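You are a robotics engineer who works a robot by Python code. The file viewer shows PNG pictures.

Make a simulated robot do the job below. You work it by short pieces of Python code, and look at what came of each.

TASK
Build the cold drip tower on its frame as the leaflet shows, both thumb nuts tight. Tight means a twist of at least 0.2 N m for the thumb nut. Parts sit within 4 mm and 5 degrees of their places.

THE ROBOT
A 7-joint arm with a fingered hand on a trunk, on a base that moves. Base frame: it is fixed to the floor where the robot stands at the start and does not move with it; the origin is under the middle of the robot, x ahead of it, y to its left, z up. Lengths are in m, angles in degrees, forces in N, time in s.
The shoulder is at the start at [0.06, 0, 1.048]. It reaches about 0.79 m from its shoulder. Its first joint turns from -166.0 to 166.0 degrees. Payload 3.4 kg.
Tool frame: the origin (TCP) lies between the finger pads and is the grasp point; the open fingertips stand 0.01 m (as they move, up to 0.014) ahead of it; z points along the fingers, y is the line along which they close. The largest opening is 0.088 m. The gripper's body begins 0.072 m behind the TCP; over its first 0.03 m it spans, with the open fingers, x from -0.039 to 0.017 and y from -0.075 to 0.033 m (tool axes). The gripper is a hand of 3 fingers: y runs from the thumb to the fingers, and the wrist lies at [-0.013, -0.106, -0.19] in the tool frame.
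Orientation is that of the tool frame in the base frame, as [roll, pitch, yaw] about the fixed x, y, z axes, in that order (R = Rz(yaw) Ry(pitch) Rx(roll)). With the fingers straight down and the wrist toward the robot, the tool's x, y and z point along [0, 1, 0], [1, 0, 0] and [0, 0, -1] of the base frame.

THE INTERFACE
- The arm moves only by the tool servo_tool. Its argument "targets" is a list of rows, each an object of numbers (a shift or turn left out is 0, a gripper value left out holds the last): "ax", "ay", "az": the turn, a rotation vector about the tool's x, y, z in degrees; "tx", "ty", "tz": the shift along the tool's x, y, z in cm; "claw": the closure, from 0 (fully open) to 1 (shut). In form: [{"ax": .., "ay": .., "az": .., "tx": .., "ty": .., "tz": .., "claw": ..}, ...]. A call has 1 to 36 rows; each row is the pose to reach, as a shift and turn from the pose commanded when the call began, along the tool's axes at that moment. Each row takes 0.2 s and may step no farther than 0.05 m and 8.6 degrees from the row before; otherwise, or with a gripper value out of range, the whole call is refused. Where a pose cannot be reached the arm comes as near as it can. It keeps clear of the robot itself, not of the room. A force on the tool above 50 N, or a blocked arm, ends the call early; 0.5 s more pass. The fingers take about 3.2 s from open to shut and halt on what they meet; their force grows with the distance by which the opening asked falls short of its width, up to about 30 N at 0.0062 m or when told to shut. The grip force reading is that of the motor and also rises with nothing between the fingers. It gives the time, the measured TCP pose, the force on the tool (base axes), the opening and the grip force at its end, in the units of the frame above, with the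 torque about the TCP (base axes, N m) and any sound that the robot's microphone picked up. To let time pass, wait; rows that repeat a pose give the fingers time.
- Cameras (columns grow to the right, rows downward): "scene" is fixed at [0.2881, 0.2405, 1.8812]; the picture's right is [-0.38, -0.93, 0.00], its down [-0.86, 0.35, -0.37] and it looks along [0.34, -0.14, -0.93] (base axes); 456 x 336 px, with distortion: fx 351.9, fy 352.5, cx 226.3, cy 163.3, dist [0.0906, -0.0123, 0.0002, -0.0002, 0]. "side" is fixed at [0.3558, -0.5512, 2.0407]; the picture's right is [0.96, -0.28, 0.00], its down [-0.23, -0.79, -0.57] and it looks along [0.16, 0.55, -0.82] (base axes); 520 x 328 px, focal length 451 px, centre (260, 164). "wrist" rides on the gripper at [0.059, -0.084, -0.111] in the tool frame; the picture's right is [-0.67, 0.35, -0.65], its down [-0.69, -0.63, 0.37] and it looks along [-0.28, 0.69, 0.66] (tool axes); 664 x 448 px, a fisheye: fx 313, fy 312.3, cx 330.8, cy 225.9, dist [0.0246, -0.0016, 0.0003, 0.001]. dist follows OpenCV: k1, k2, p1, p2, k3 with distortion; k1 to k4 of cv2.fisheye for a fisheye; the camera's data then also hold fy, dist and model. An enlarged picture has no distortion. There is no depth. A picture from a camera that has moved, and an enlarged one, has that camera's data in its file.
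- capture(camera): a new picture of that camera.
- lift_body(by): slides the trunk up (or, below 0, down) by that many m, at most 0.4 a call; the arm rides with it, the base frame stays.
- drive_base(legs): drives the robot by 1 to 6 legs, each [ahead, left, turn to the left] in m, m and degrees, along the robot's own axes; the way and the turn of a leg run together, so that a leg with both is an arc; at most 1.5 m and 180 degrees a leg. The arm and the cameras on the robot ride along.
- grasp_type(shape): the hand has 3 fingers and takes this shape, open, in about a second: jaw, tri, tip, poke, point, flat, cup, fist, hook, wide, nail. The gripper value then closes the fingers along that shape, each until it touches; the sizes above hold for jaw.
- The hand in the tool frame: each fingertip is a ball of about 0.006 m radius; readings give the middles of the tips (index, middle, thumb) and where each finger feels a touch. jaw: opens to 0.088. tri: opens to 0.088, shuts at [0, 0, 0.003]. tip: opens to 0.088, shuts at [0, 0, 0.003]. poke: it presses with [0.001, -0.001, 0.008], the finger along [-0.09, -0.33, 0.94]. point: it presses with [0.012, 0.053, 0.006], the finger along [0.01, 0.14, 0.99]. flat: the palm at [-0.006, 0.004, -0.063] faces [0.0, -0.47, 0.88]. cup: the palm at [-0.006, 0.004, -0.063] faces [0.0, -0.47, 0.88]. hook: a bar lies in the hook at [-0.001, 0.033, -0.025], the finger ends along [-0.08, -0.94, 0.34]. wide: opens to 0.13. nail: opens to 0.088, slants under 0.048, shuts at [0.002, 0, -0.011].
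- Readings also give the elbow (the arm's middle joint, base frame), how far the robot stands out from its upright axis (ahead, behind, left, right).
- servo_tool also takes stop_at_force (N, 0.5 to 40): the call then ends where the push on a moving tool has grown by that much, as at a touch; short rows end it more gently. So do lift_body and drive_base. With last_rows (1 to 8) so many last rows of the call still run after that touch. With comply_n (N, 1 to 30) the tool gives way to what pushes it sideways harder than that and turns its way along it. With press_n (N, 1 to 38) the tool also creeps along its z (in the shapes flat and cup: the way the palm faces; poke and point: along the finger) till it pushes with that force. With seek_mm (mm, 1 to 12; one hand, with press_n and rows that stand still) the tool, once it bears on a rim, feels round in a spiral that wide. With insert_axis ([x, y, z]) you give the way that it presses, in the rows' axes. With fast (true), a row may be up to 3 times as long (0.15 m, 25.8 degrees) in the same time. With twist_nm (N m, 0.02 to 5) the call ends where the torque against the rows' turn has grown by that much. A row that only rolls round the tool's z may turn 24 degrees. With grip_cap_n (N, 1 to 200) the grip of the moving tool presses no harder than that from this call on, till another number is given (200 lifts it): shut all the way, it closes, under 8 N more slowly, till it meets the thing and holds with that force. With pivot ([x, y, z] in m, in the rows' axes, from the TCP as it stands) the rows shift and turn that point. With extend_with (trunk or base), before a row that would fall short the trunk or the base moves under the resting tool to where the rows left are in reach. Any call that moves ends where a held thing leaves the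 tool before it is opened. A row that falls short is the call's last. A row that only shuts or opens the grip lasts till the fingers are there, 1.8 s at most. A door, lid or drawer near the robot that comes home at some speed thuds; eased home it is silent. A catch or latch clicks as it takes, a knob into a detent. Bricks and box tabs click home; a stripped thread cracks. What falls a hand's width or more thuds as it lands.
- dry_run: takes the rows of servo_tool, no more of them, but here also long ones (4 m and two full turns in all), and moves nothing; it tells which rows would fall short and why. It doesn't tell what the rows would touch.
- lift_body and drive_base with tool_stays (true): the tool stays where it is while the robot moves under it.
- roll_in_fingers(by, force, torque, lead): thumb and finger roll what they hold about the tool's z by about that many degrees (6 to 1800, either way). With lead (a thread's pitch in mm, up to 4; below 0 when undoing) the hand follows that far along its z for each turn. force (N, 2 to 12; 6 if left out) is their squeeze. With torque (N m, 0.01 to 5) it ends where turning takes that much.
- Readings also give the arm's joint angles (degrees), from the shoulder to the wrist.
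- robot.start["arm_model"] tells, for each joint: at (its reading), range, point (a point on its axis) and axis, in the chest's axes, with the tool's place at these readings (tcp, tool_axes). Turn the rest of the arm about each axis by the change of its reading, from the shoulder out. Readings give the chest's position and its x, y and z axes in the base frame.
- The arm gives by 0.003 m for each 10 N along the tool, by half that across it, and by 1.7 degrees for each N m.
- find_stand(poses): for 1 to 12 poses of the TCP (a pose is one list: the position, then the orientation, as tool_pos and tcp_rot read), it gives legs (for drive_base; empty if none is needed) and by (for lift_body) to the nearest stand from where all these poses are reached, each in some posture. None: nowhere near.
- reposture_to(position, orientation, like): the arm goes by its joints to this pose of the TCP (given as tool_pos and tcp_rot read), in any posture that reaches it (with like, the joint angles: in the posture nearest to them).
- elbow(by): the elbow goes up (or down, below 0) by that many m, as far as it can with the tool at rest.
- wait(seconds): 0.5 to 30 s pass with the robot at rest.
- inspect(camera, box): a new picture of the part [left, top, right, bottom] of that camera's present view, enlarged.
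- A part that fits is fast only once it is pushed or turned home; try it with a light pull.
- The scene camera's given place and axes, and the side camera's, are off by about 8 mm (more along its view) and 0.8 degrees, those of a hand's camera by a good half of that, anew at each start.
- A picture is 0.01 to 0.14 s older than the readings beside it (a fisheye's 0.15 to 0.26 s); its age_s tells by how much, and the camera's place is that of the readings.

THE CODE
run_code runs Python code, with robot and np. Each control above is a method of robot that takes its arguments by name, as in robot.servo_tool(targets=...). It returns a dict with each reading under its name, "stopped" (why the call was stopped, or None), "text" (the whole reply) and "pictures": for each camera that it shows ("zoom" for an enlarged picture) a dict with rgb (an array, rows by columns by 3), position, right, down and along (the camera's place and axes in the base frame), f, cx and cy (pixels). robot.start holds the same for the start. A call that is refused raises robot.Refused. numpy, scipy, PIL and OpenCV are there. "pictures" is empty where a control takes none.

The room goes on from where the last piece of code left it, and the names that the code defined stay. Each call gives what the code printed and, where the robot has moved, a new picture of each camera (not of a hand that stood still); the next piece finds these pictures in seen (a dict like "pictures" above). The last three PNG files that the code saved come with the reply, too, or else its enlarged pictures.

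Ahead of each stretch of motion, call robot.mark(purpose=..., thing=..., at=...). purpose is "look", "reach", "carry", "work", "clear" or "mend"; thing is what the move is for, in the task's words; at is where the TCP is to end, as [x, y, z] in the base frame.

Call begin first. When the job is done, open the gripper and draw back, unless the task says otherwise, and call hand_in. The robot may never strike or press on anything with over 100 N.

Request:
begin()

```text
The code runs in /workdir/runs/start0.
t: 0.0
tool_pos: [0.2142, 0.3152, 1.2326]
tcp_rot: [179.9, 0.2, 90.0]
wrist_force: [0.3, 0.8, 0.9]
ft_torque: [0.0, -0.01, 0.01]
width: 0.0875
grip_force: 0.1
shape: jaw
fingertips: [[0.0053, 0.0488, 0.002], [-0.0089, 0.0501, 0.0032], [0.0004, -0.0505, 0.0014]]
joint angles: [-3.1, -13.7, 62.9, 79.8, -21.4, 90.8, 63.6]
elbow: [0.0124, 0.0263, 1.3011]
trunk travel left (down, up): [-0.521, 0.069]
robot x, y, heading: [0.0018, 0.0007, 0.1]
stands out: [0.278, 0.267, 0.391, 0.25]
chest position: [-0.001, 0.0, 1.0479]
chest axes: [[1.0, 0.0, 0.0009], [0.0, 1.0, -0.001], [-0.0009, 0.001, 1.0]]
at 0 s; pictures: scene, wrist, side
```

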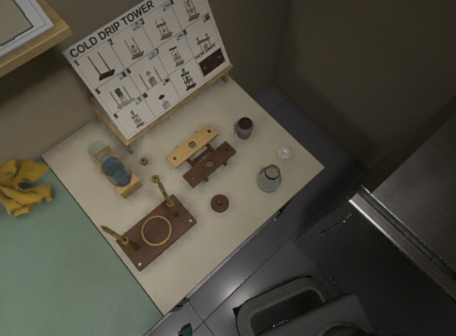

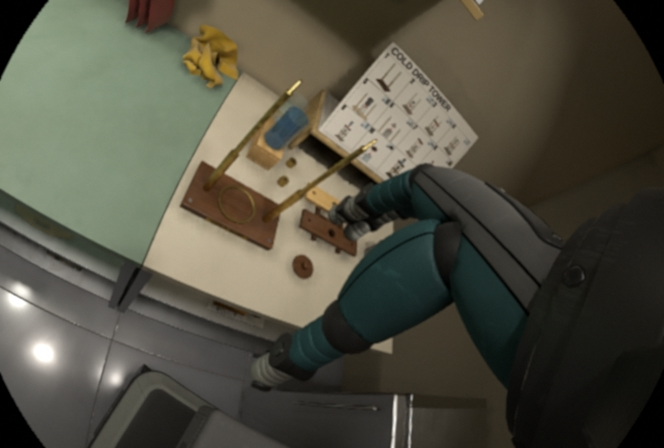

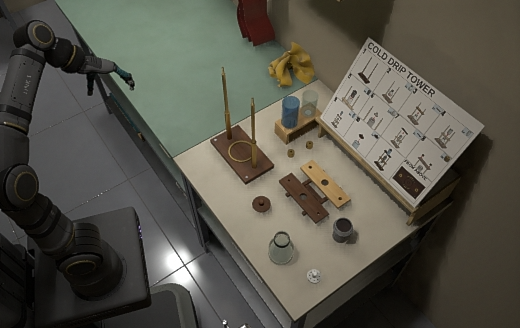

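```python
from PIL import Image
import cv2
def sv(r,name,cam='zoom'):
    p=r['pictures'][cam]; Image.fromarray(p['rgb']).save(name); return p
r=robot.inspect(camera='side',box=[320,30,490,210]); p=sv(r,'a.png'); print(p['rgb'].shape,{k:v for k,v in p.items() if k!='rgb'})
r=robot.inspect(camera='scene',box=[60,0,240,145]); p=sv(r,'b.png')
print(robot.start.keys()); print(robot.start['arm_model'])
```

```text
(328, 520, 3) {'position': array([ 0.3558, -0.5512,  2.0407]), 'right': array([ 0.9596, -0.2814,  0.    ]), 'down': array([-0.2307, -0.7866, -0.5728]), 'along': array([ 0.1612,  0.5497, -0.8197]), 'f': 821.1, 'cx': 46.2, 'cy': 244.2, 'age_s': 0.093}
dict_keys(['stopped', 'text', 't', 'tool_pos', 'tcp_rot', 'wrist_force', 'ft_torque', 'width', 'grip_force', 'shape', 'fingertips', 'joint angles', 'elbow', 'trunk travel left (down, up)', 'robot x, y, heading', 'stands out', 'chest position', 'chest axes', 'pictures', 'arm_model'])
{'at': [-3.06, -13.75, 62.88, 79.83, -21.43, 90.78, 63.62], 'range': [[-164.0, 164.0], [-84.0, 118.0], [-147.0, 147.0], [2.0, 147.0], [-164.0, 164.0], [-115.0, 115.0], [-172.0, 172.0]], 'point': [[0.0608, -0.0009, -0.1532], [0.0609, -0.001, 0.0003], [0.0425, -0.0021, 0.0762], [0.0129, 0.0267, 0.257], [0.037, 0.1097, 0.3168], [0.1103, 0.2989, 0.3757], [0.1524, 0.2989, 0.3197]], 'axis': [[-0.0009, 0.001, -1.0], [-0.0533, 0.9986, 0.001], [-0.2365, -0.0136, 0.9715], [-0.8878, 0.4093, -0.2104], [0.3469, 0.8955, 0.2787], [-0.7159, 0.4448, -0.5382], [0.6011, 0.0007, -0.7991]], 'slides': [False, False, False, False, False, False, False], 'tcp': [0.216, 0.3117, 0.1858], 'tool_axes': [[0.0, 1.0, 0.0009], [1.0, 0.0, -0.0009], [-0.0009, 0.0009, -1.0]]}
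at 0 s; pictures: a.png, b.png
```

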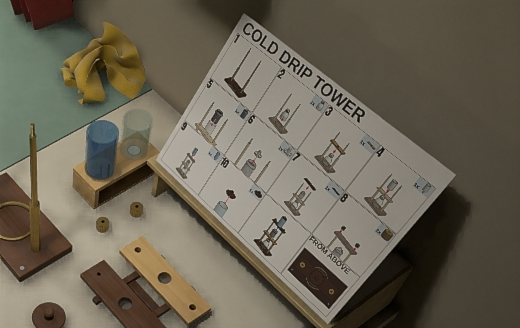

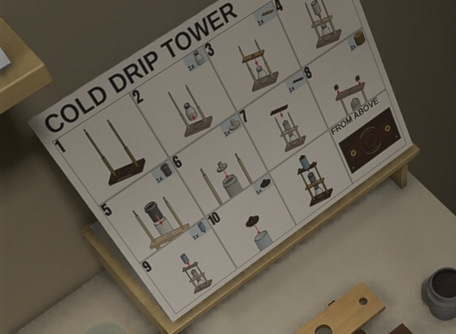

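```python
def camK(p): return np.array([[p['f'],0,p['cx']],[0,p.get('fy',p['f']),p['cy']],[0,0,1.]])
def camR(p): return np.array([p['right'],p['down'],p['along']],float)
def ray(p,u,v):
    K=camK(p); pt=np.array([[[u,v]]],float)
    if 'dist' in p and p['dist'] is not None:
        d=np.array(p['dist'],float)
        q=(cv2.fisheye.undistortPoints(pt,K,d) if len(d)==4 else cv2.undistortPoints(pt,K,d))[0,0]
    else: q=[(u-K[0,2])/K[0,0],(v-K[1,2])/K[1,1]]
    d=camR(p).T@np.array([q[0],q[1],1.]); return d/np.linalg.norm(d)
def proj(p,X):
    X=np.atleast_2d(np.array(X,float)); c=(X-np.array(p['position']))@camR(p).T; K=camK(p)
    if 'dist' in p and p['dist'] is not None:
        d=np.array(p['dist'],float)
        if len(d)==4:
            rr=np.hypot(c[:,0],c[:,1]); th=np.arctan2(rr,c[:,2]); td=th*(1+d[0]*th**2+d[1]*th**4+d[2]*th**6+d[3]*th**8)
            return np.stack([K[0,0]*td*c[:,0]/rr+K[0,2],K[1,1]*td*c[:,1]/rr+K[1,2]],1)
        return cv2.projectPoints(c,np.zeros(3),np.zeros(3),K,d)[0][:,0]
    return np.stack([K[0,0]*c[:,0]/c[:,2]+K[0,2],K[1,1]*c[:,1]/c[:,2]+K[1,2]],1)
def onz(p,u,v,z):
    d=ray(p,u,v); o=np.array(p['position']); return o+d*(z-o[2])/d[2]
def tri(obs):
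    A=np.zeros((3,3)); b=np.zeros(3); L=[]
    for p,u,v in obs:
        d=ray(p,u,v); o=np.array(p['position']); M=np.eye(3)-np.outer(d,d); A+=M; b+=M@o; L.append((M,o))
    X=np.linalg.solve(A,b); return X,[float(np.linalg.norm(M@(X-o))) for M,o in L]
np.set_printoptions(precision=4,suppress=True,linewidth=160)
S0=robot.start['pictures']
for k,p in S0.items(): print(k,{a:b for a,b in p.items() if a!='rgb'})
def mosaic(cam,box,s=6):
    # virtual undistorted camera, s x the resolution
    base=robot.capture(camera=cam)['pictures'][cam]
    H,W=base['rgb'].shape[:2]
    tw,th=W//s,H//s
    out=dict(position=base['position'],right=base['right'],down=base['down'],along=base['along'],f=base['f']*s,cx=(base['cx']-box[0])*s,cy=(base['cy']-box[1])*s)
    OW,OH=int((box[2]-box[0])*s),int((box[3]-box[1])*s)
    acc=np.zeros((OH,OW,3)); wt=np.zeros((OH,OW))
    nx=max(1,int(np.ceil((box[2]-box[0]+8-tw)/(tw-8)))+1); ny=max(1,int(np.ceil((box[3]-box[1]+8-th)/(th-8)))+1)
    for x in np.linspace(box[0]-4,box[2]+4-tw,nx):
        for y in np.linspace(box[1]-4,box[3]+4-th,ny):
            x0=int(np.clip(x,0,W-tw)); y0=int(np.clip(y,0,H-th))
            z=robot.inspect(camera=cam,box=[x0,y0,x0+tw,y0+th])['pictures']['zoom']
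            Hm=camK(out)@camR(out)@np.linalg.inv(camR(z))@np.linalg.inv(camK(z))
            w=np.zeros(z['rgb'].shape[:2],np.float32); w[2:-2,2:-2]=1
            w=cv2.warpPerspective(w,Hm,(OW,OH)); im=cv2.warpPerspective(z['rgb'],Hm,(OW,OH),flags=cv2.INTER_CUBIC)
            acc+=im*w[...,None]; wt+=w
    out['rgb']=(acc/np.maximum(wt,1e-6)[...,None]).clip(0,255).astype(np.uint8)
    return out
def gam(im,g=0.7): return (255*(im/255.)**g).astype(np.uint8)
Lsc=mosaic('scene',[55,0,240,145]); Lsi=mosaic('side',[315,32,490,212])
Image.fromarray(gam(Lsc['rgb'])).save('a.png'); Image.fromarray(gam(Lsi['rgb'])).save('b.png')
```

```text
scene {'position': array([0.2881, 0.2405, 1.8812]), 'right': array([-0.38 , -0.925,  0.   ]), 'down': array([-0.8603,  0.3535, -0.3674]), 'along': array([ 0.3399, -0.1396, -0.9301]), 'f': 351.9, 'cx': 226.3, 'cy': 163.3, 'fy': 352.5, 'dist': array([ 0.0906, -0.0123,  0.0002, -0.0002,  0.    ]), 'model': 'radial', 'age_s': 0.064}
wrist {'position': array([0.1287, 0.373 , 1.344 ]), 'right': array([ 0.3491, -0.6688,  0.6564]), 'down': array([-0.6294, -0.6863, -0.3645]), 'along': array([ 0.6943, -0.2859, -0.6606]), 'f': 313.0, 'cx': 330.8, 'cy': 225.9, 'fy': 312.3, 'dist': array([ 0.0246, -0.0016,  0.0003,  0.001 ]), 'model': 'fisheye', 'age_s': 0.206}
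side {'position': array([ 0.3558, -0.5512,  2.0407]), 'right': array([ 0.9596, -0.2814,  0.    ]), 'down': array([-0.2307, -0.7866, -0.5728]), 'along': array([ 0.1612,  0.5497, -0.8197]), 'f': 450.6, 'cx': 260.0, 'cy': 164.0, 'age_s': 0.093}
at 0 s; pictures: a.png, b.png
```

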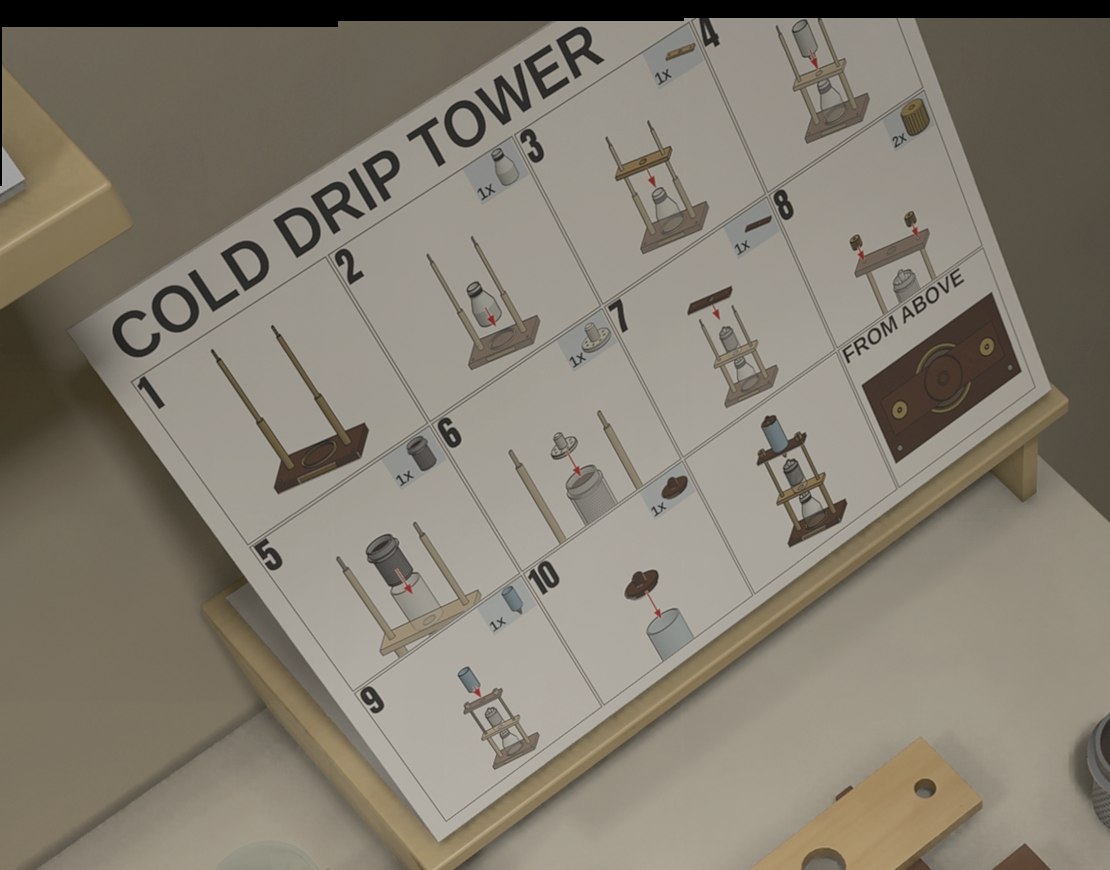

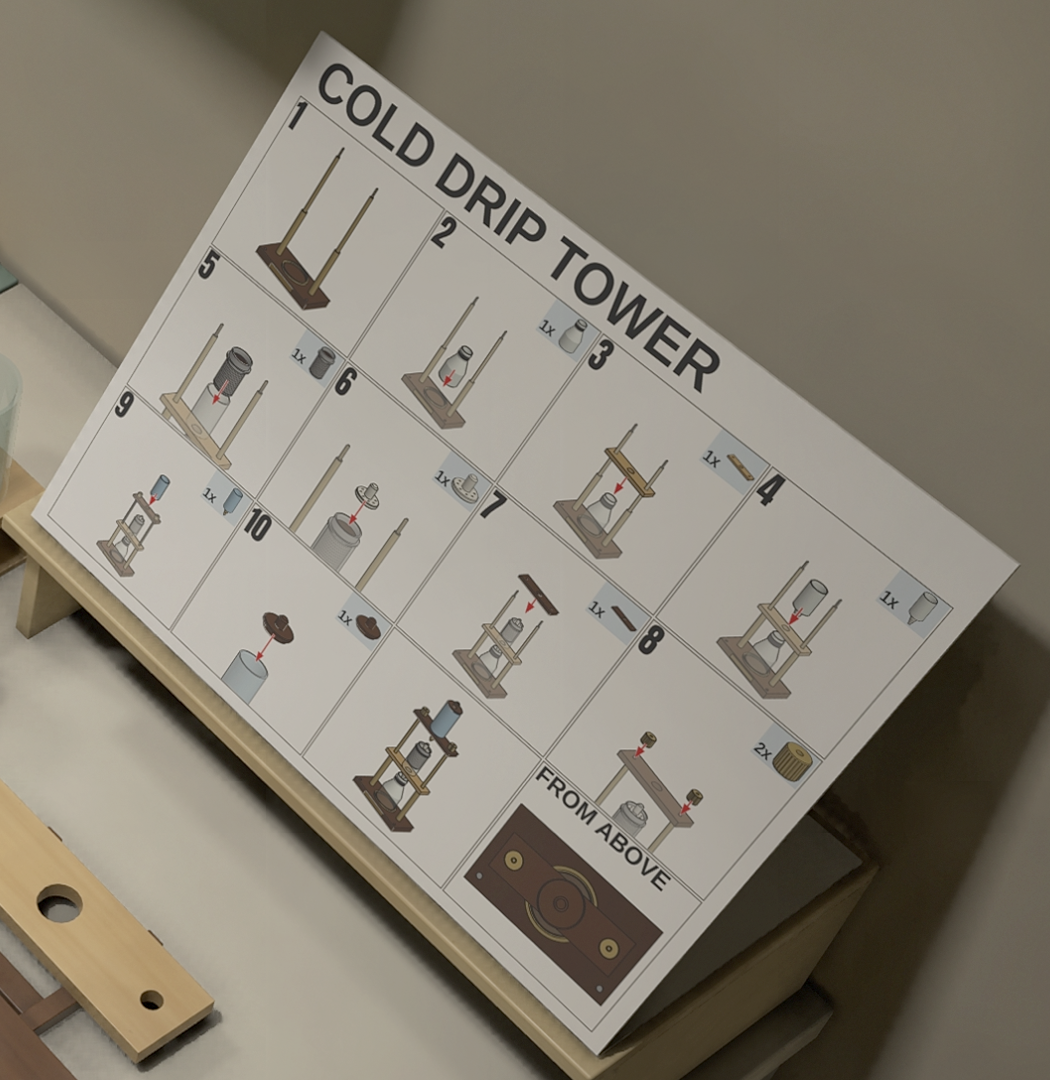

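```python
src=np.float32([[322,31],[1020,566],[598,1056],[34,517]]); dst=np.float32([[0,0],[1600,0],[1600,1300],[0,1300]])
Image.fromarray(gam(cv2.warpPerspective(Lsi['rgb'],cv2.getPerspectiveTransform(src,dst),(1600,1300),flags=cv2.INTER_CUBIC))).save('c.png')
Tsc=mosaic('scene',[78,105,305,285]); Tsi=mosaic('side',[195,55,375,295])
Image.fromarray(gam(Tsc['rgb'])).save('a.png'); Image.fromarray(gam(Tsi['rgb'])).save('b.png')
```

```text
at 0 s; pictures: c.png, a.png, b.png
```

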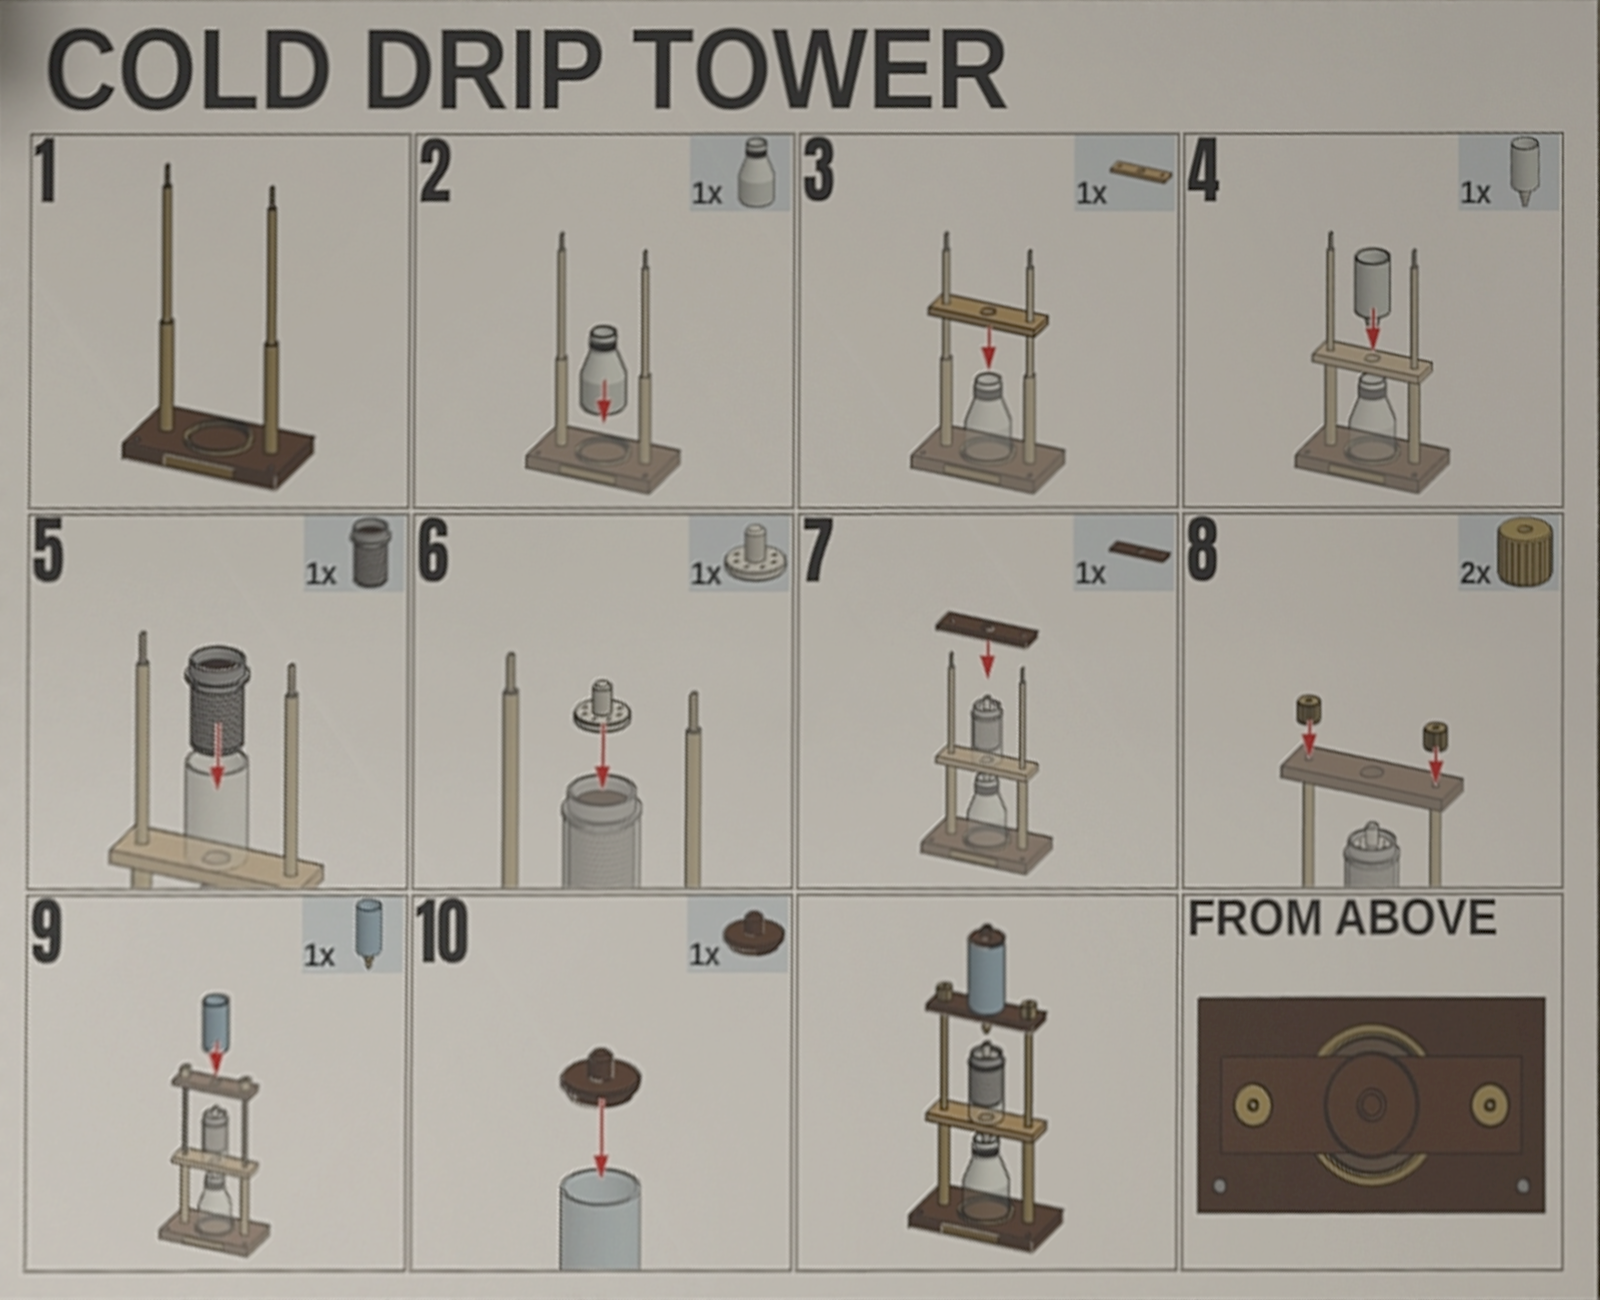

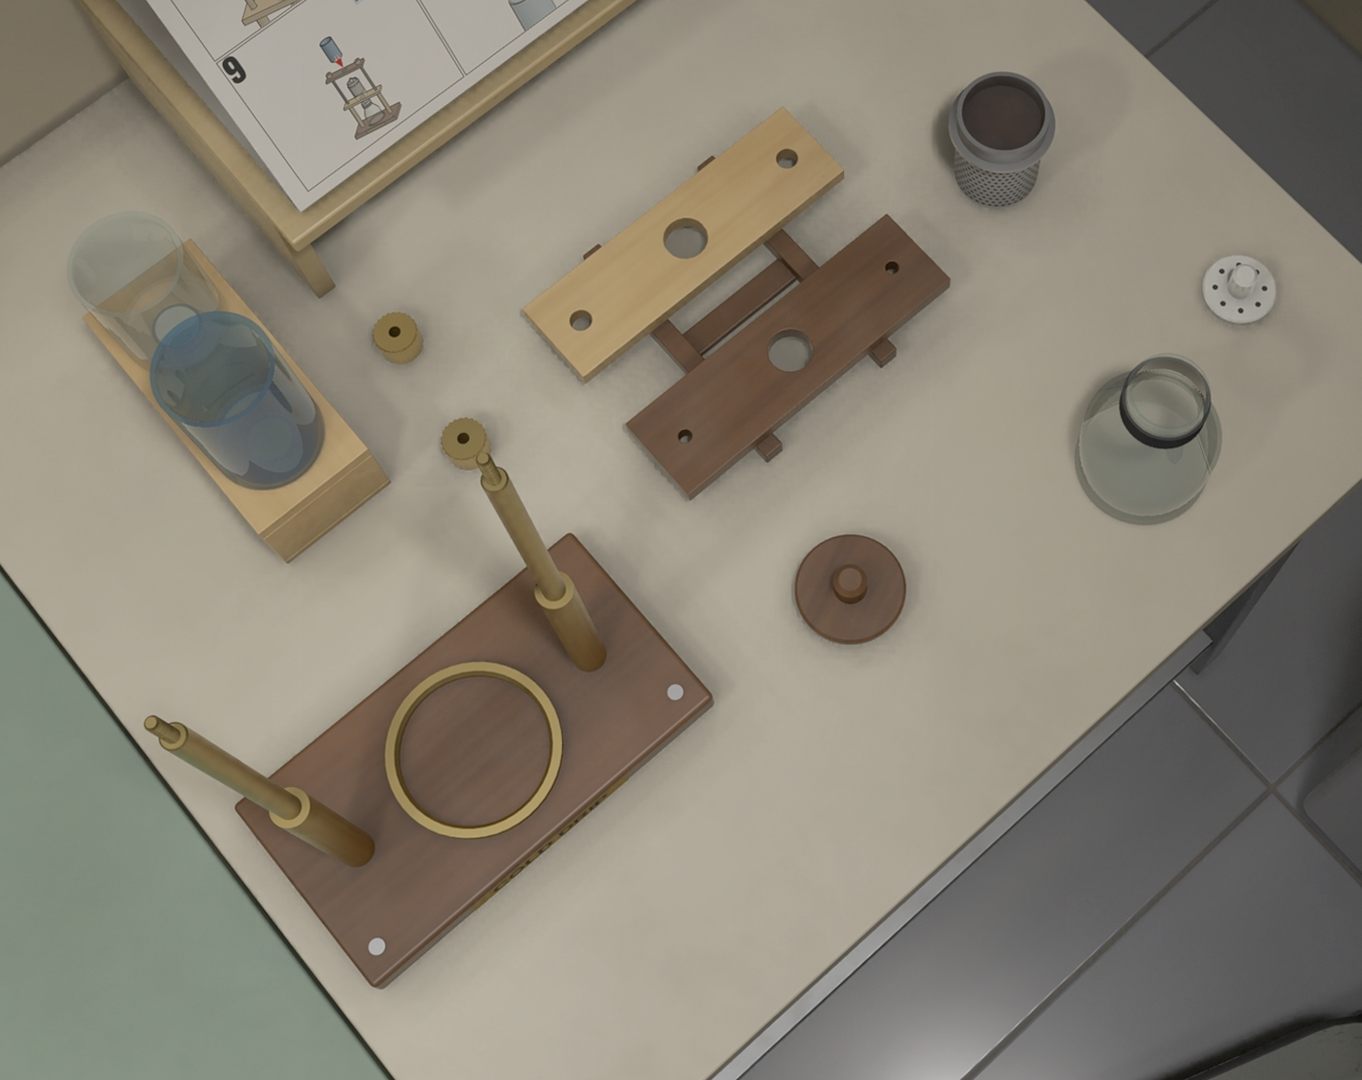

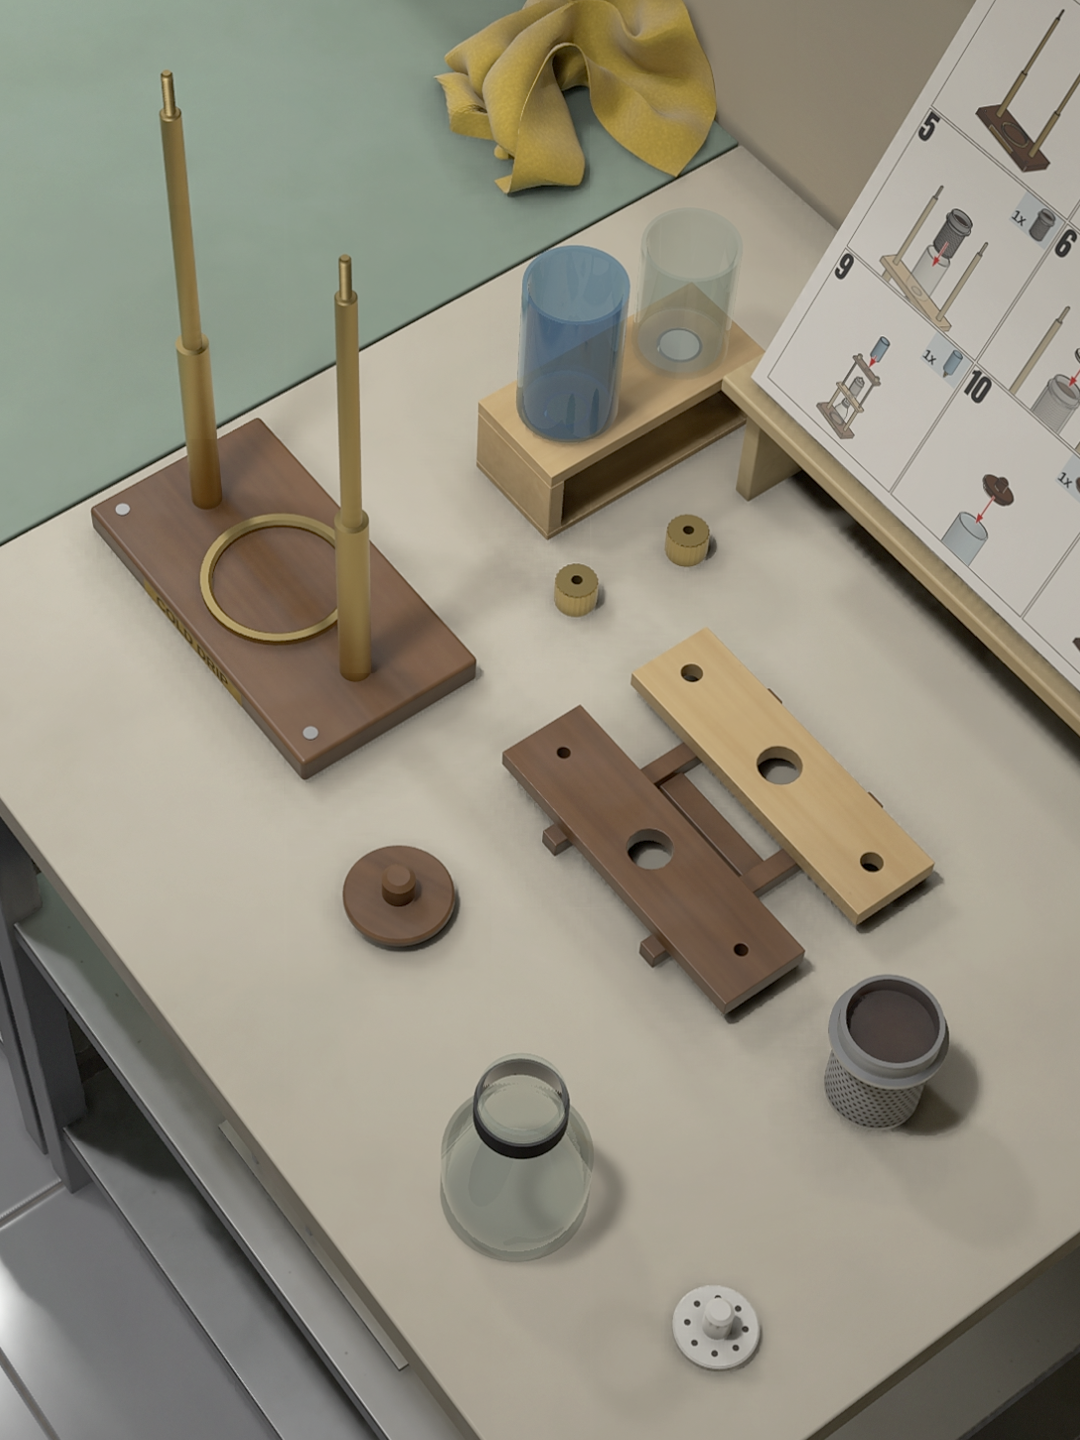

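```python
F={'pLt':((151,722),(167,74)),'pRt':((484,459),(345,259)),'pLs':((173,736),(170,114)),'pRs':((494,478),(346,298)),
'pLm':((290,807),(193,345)),'pRm':((554,590),(352,521)),'dL':((376.5,946),(122.5,509.5)),'dR':((675,692),(310.5,733)),
'nA':((463,438),(577,580)),'nB':((394.5,332),(688,530)),'lL':((580.5,320),(691,673)),'lC':((685.5,238),(779.5,765)),'lR':((787,158),(872,862)),
'kL':((684.5,436),(563,752)),'kC':((790,350),(650,848)),'kR':((892,267),(741,950)),'lid':((849,580),(398.5,879)),'disc':((1243,277),(719,1310)),
'bask':((1003,113),(892,1021)),'car':((1168,393),(522,1094)),'blue':((213,368),(576,284)),'clear':((126,266),(692,246)),'ring':((473.5,749),(278,577))}
for k,(a,b) in F.items():
    X,e=tri([(Tsc,*a),(Tsi,*b)]); print(k,X,np.round(e,4))
W0a=robot.inspect(camera='wrist',box=[170,130,336,260])['pictures']['zoom']
W0b=robot.inspect(camera='wrist',box=[255,65,405,175])['pictures']['zoom']
W0c=robot.inspect(camera='wrist',box=[260,180,400,290])['pictures']['zoom']
def up(p,s=2):
    q=dict(p); q['rgb']=cv2.resize(p['rgb'],None,fx=s,fy=s,interpolation=cv2.INTER_CUBIC); q['f']=p['f']*s; q['cx']=(p['cx']+.5)*s-.5; q['cy']=(p['cy']+.5)*s-.5
    if 'fy' in p: q['fy']=p['fy']*s
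    return q
def show(p,n,g=0.7): Image.fromarray(gam(p['rgb'],g)).save(n)
W0a,W0b,W0c=[up(w) for w in (W0a,W0b,W0c)]
show(W0a,'a.png');show(W0b,'b.png');show(W0c,'c.png')
print({k:v for k,v in W0a.items() if k!='rgb'})
```

```text
pLt [0.5313 0.4282 1.1215] [0.002 0.002]
pRt [0.581  0.2854 1.1217] [0.0018 0.0018]
pLs [0.5313 0.4285 1.0949] [0.0023 0.0023]
pRs [0.5818 0.2857 1.0952] [0.0024 0.0024]
pLm [0.5336 0.4298 0.9213] [0.0032 0.0032]
pRm [0.5836 0.2871 0.922 ] [0.0029 0.0029]
dL [0.4849 0.4361 0.7848] [0.004 0.004]
dR [0.5491 0.253  0.785 ] [0.0038 0.0038]
nA [0.725  0.3117 0.7857] [0.004 0.004]
nB [0.7987 0.3275 0.7868] [0.0041 0.0041]
lL [0.7646 0.2291 0.7902] [0.0042 0.0042]
lC [0.7898 0.1575 0.7902] [0.0038 0.0038]
lR [0.8152 0.0859 0.79  ] [0.0038 0.0038]
kL [0.6787 0.1992 0.7895] [0.0039 0.0039]
kC [0.704  0.1276 0.7898] [0.0038 0.0038]
kR [0.7293 0.0559 0.7888] [0.0038 0.0038]
lid [0.5689 0.1465 0.7907] [0.0041 0.0041]
disc [ 0.6498 -0.1256  0.7861] [0.0034 0.0034]
bask [ 0.7714 -0.0276  0.8406] [0.0035 0.0035]
car [ 0.5758 -0.0314  0.8792] [0.0031 0.0031]
blue [0.7449 0.4018 0.9355] [0.0032 0.0032]
clear [0.8259 0.4312 0.9122] [0.0032 0.0032]
ring [0.5594 0.3595 0.7892] [0.0041 0.0041]
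{'position': array([0.1287, 0.373 , 1.344 ]), 'right': array([ 0.3491, -0.6688,  0.6564]), 'down': array([-0.6294, -0.6863, -0.3645]), 'along': array([ 0.6943, -0.2859, -0.6606]), 'f': 2228.2, 'cx': 1290.5, 'cy': 917.1, 'age_s': 0.206}
at 0 s; pictures: a.png, b.png, c.png
```

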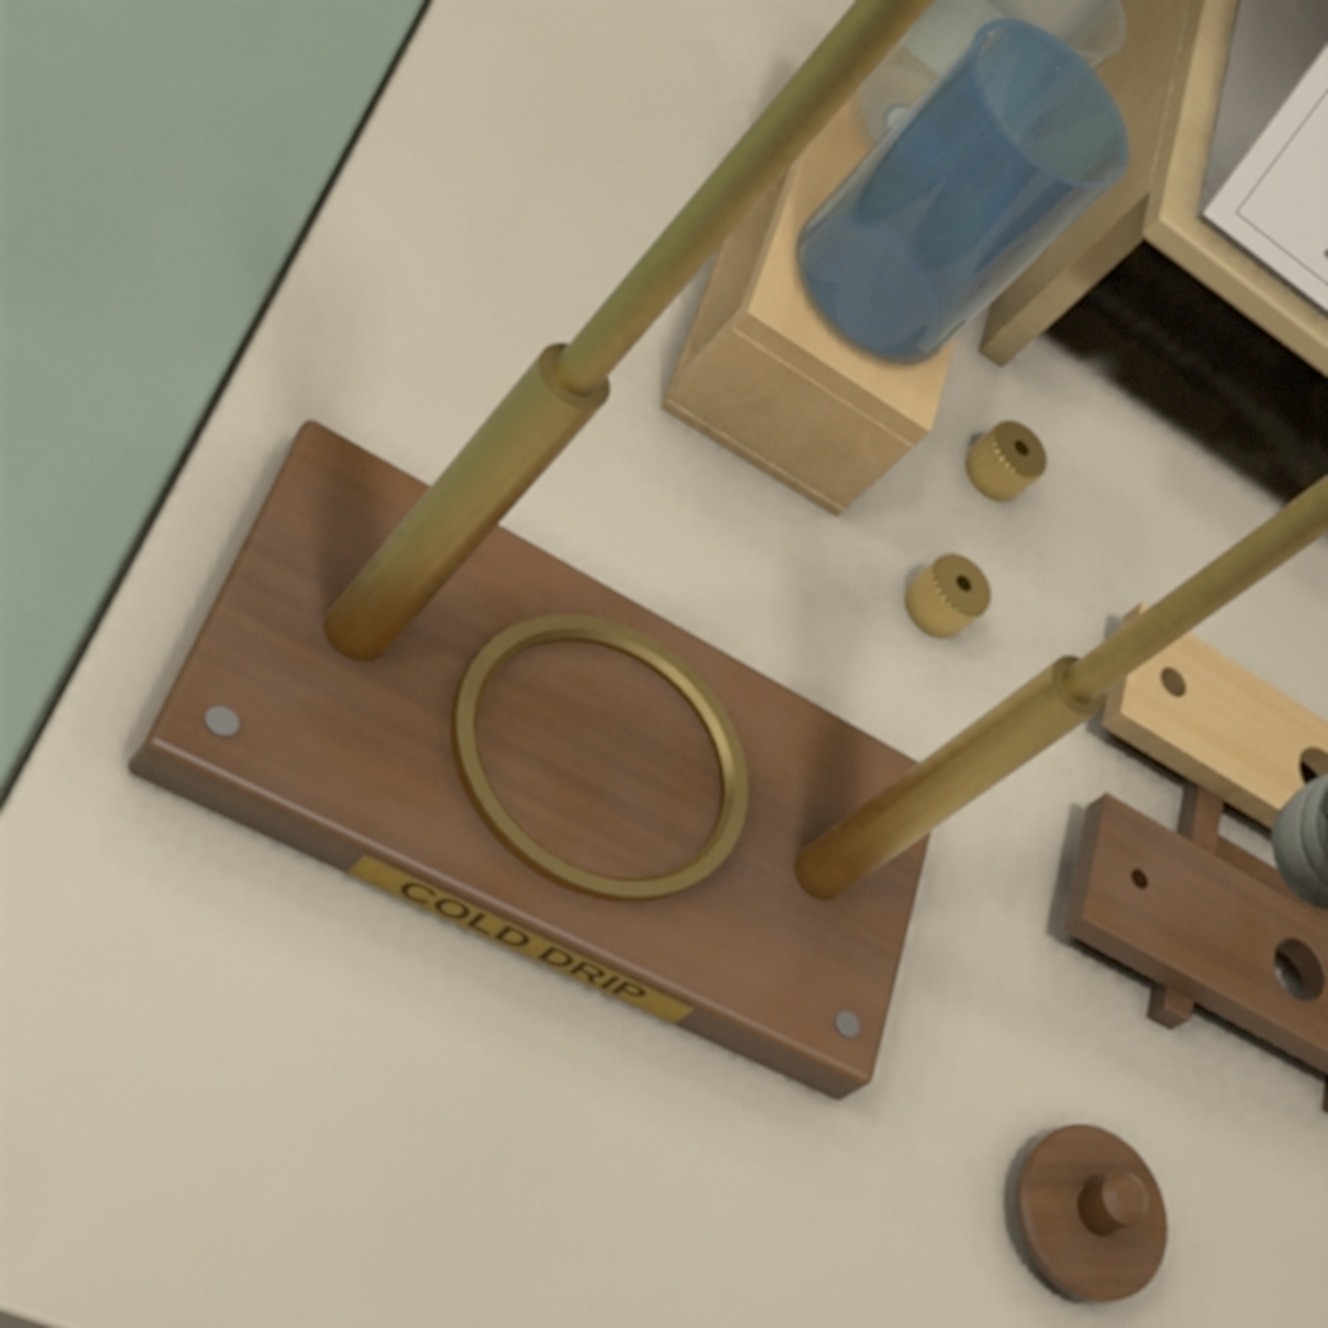

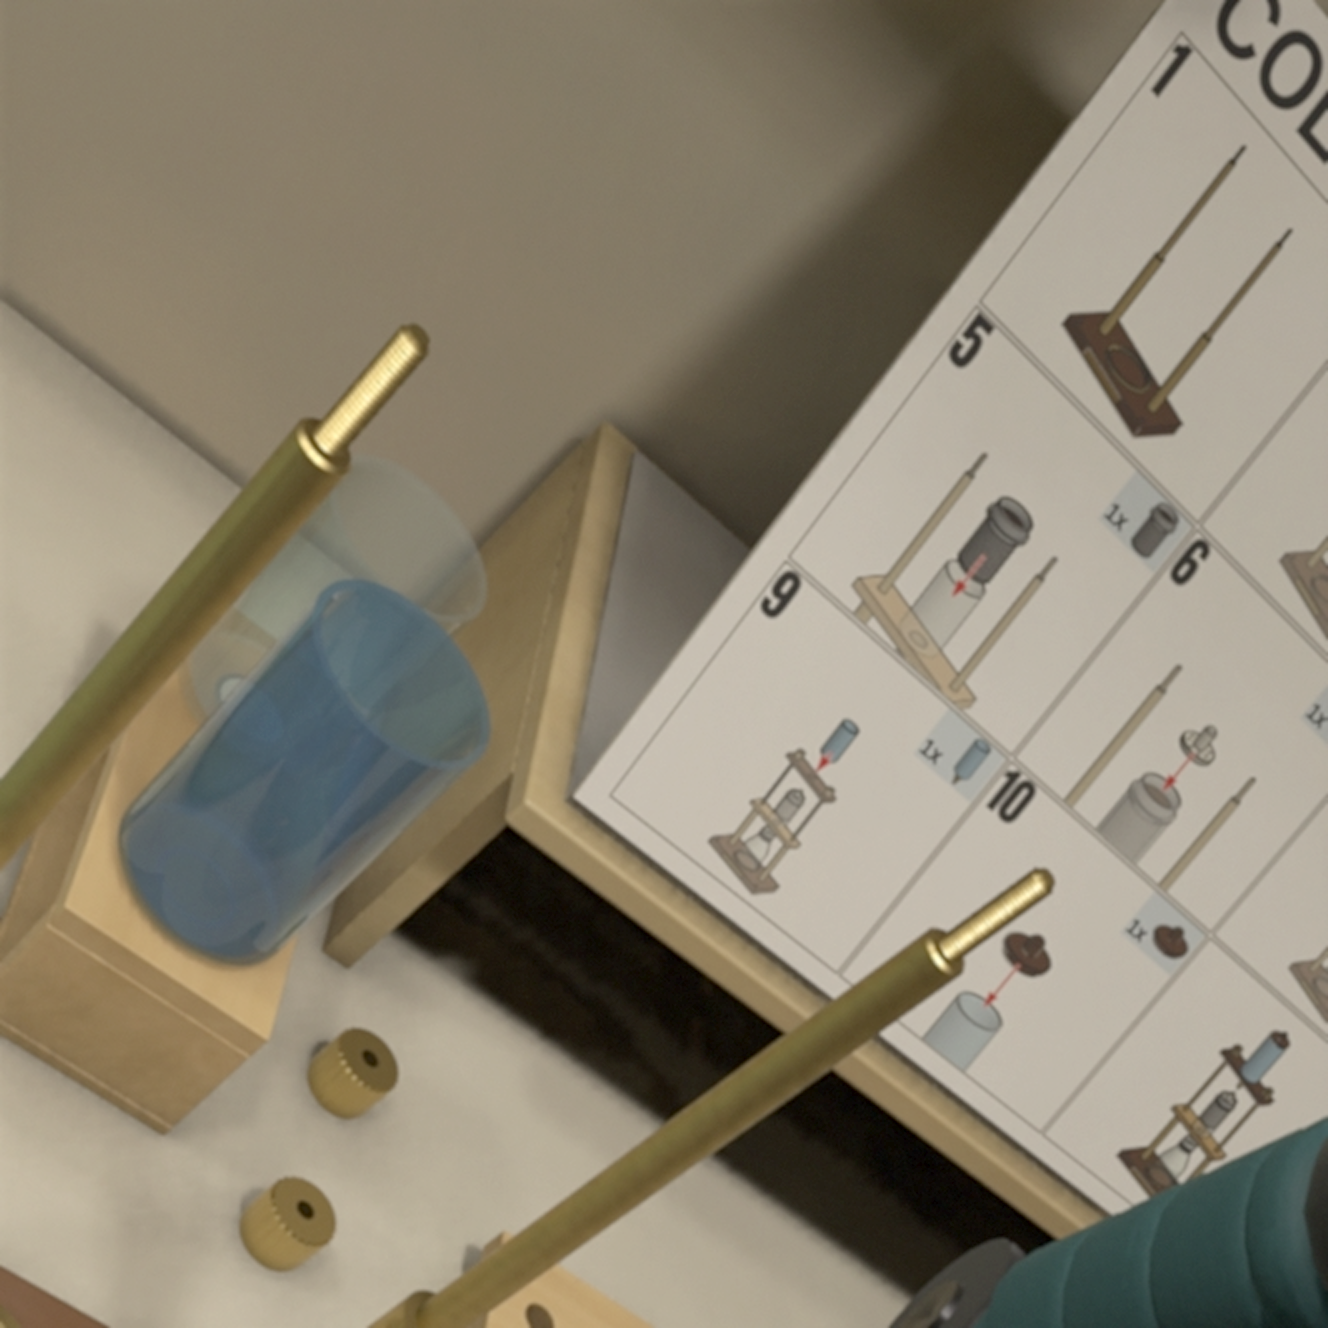

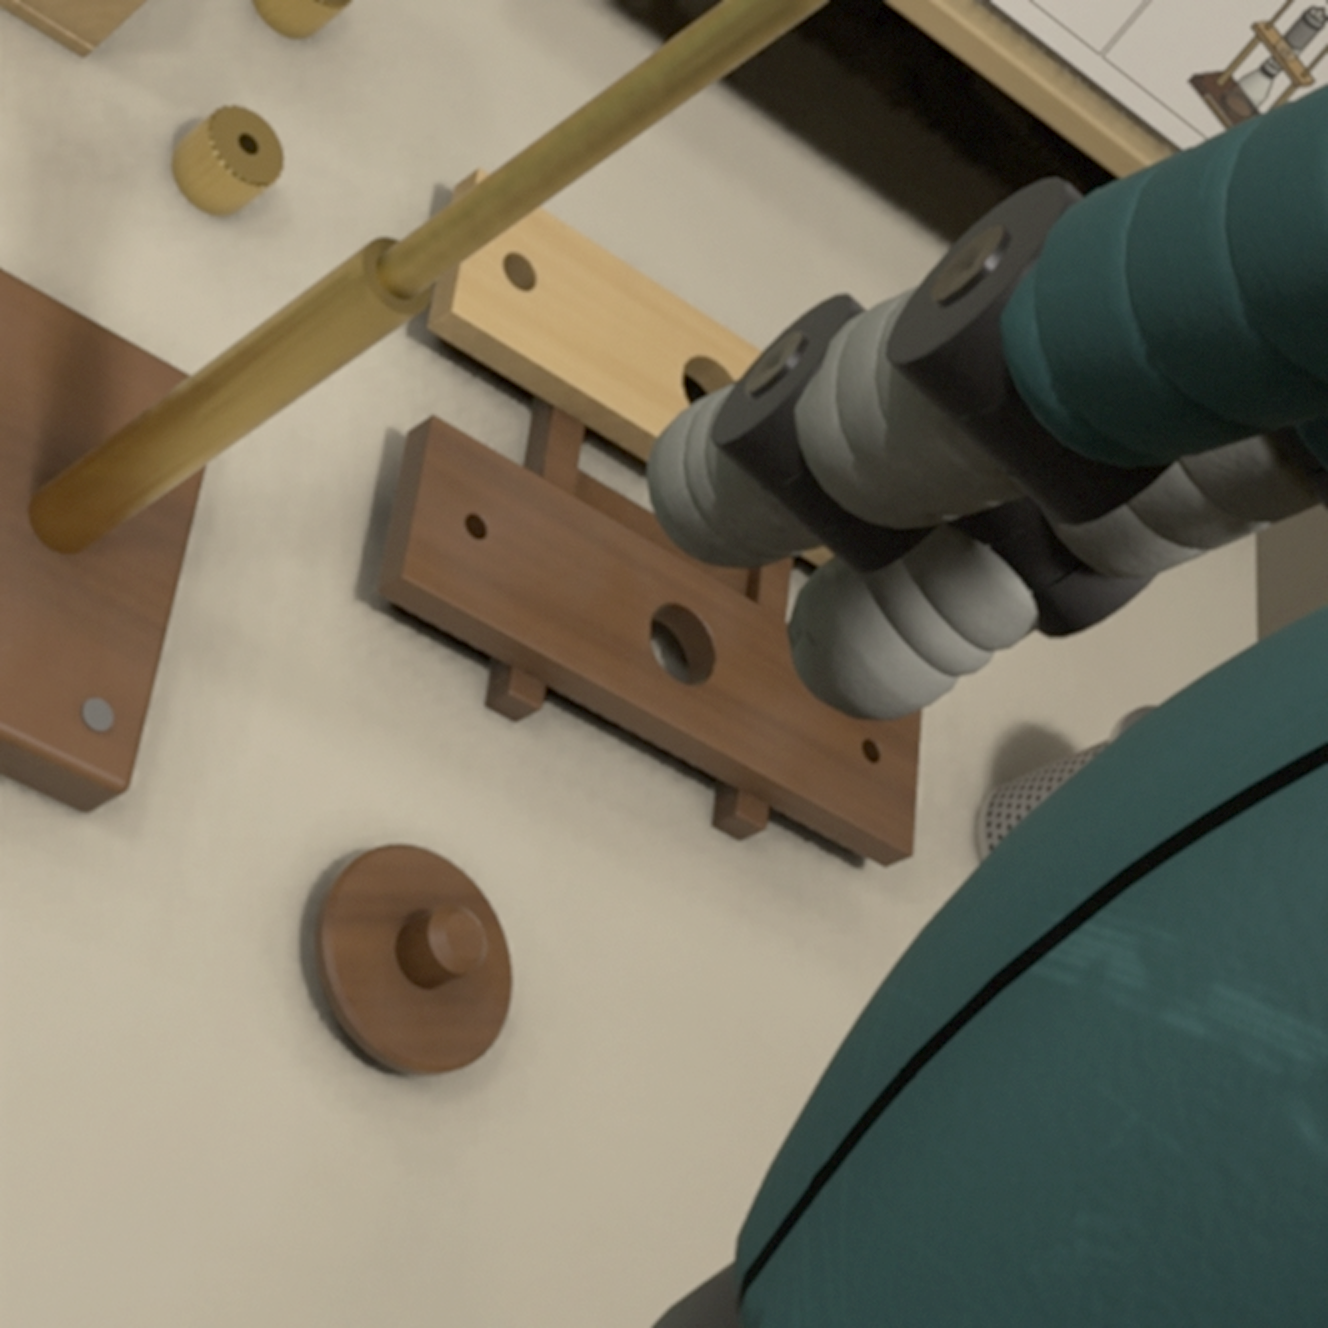

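```python
from scipy.spatial.transform import Rotation as Rot, Slerp
def Rm(rpy): return Rot.from_euler('xyz',rpy,degrees=True).as_matrix()
st0=robot.start
P0=np.array(st0['tool_pos']); R0=Rm(st0['tcp_rot'])
tips=P0+np.array(st0['fingertips'])@R0.T
Hs0=up(robot.inspect(camera='side',box=[70,50,150,100])['pictures']['zoom'])
print(proj(Hs0,tips)); show(Hs0,'a.png',0.5)
W0d=up(robot.inspect(camera='wrist',box=[220,310,340,420])['pictures']['zoom']); print(proj(W0d,tips),proj(W0c,tips)); show(W0d,'b.png')
Rb=mosaic('side',[0,0,210,328],3); show(Rb,'c.png',0.5)
```

```text
[[734.5929 445.6513]
 [751.691  499.6995]
 [208.7902 567.7719]]
[[1336.6155 -896.4138]
 [1471.7428 -752.1043]
 [ 638.2193  660.3912]] [[ 791.8278  463.2639]
 [ 928.7966  609.5399]
 [  83.9143 2041.2841]]
at 0 s; pictures: a.png, b.png, c.png
```

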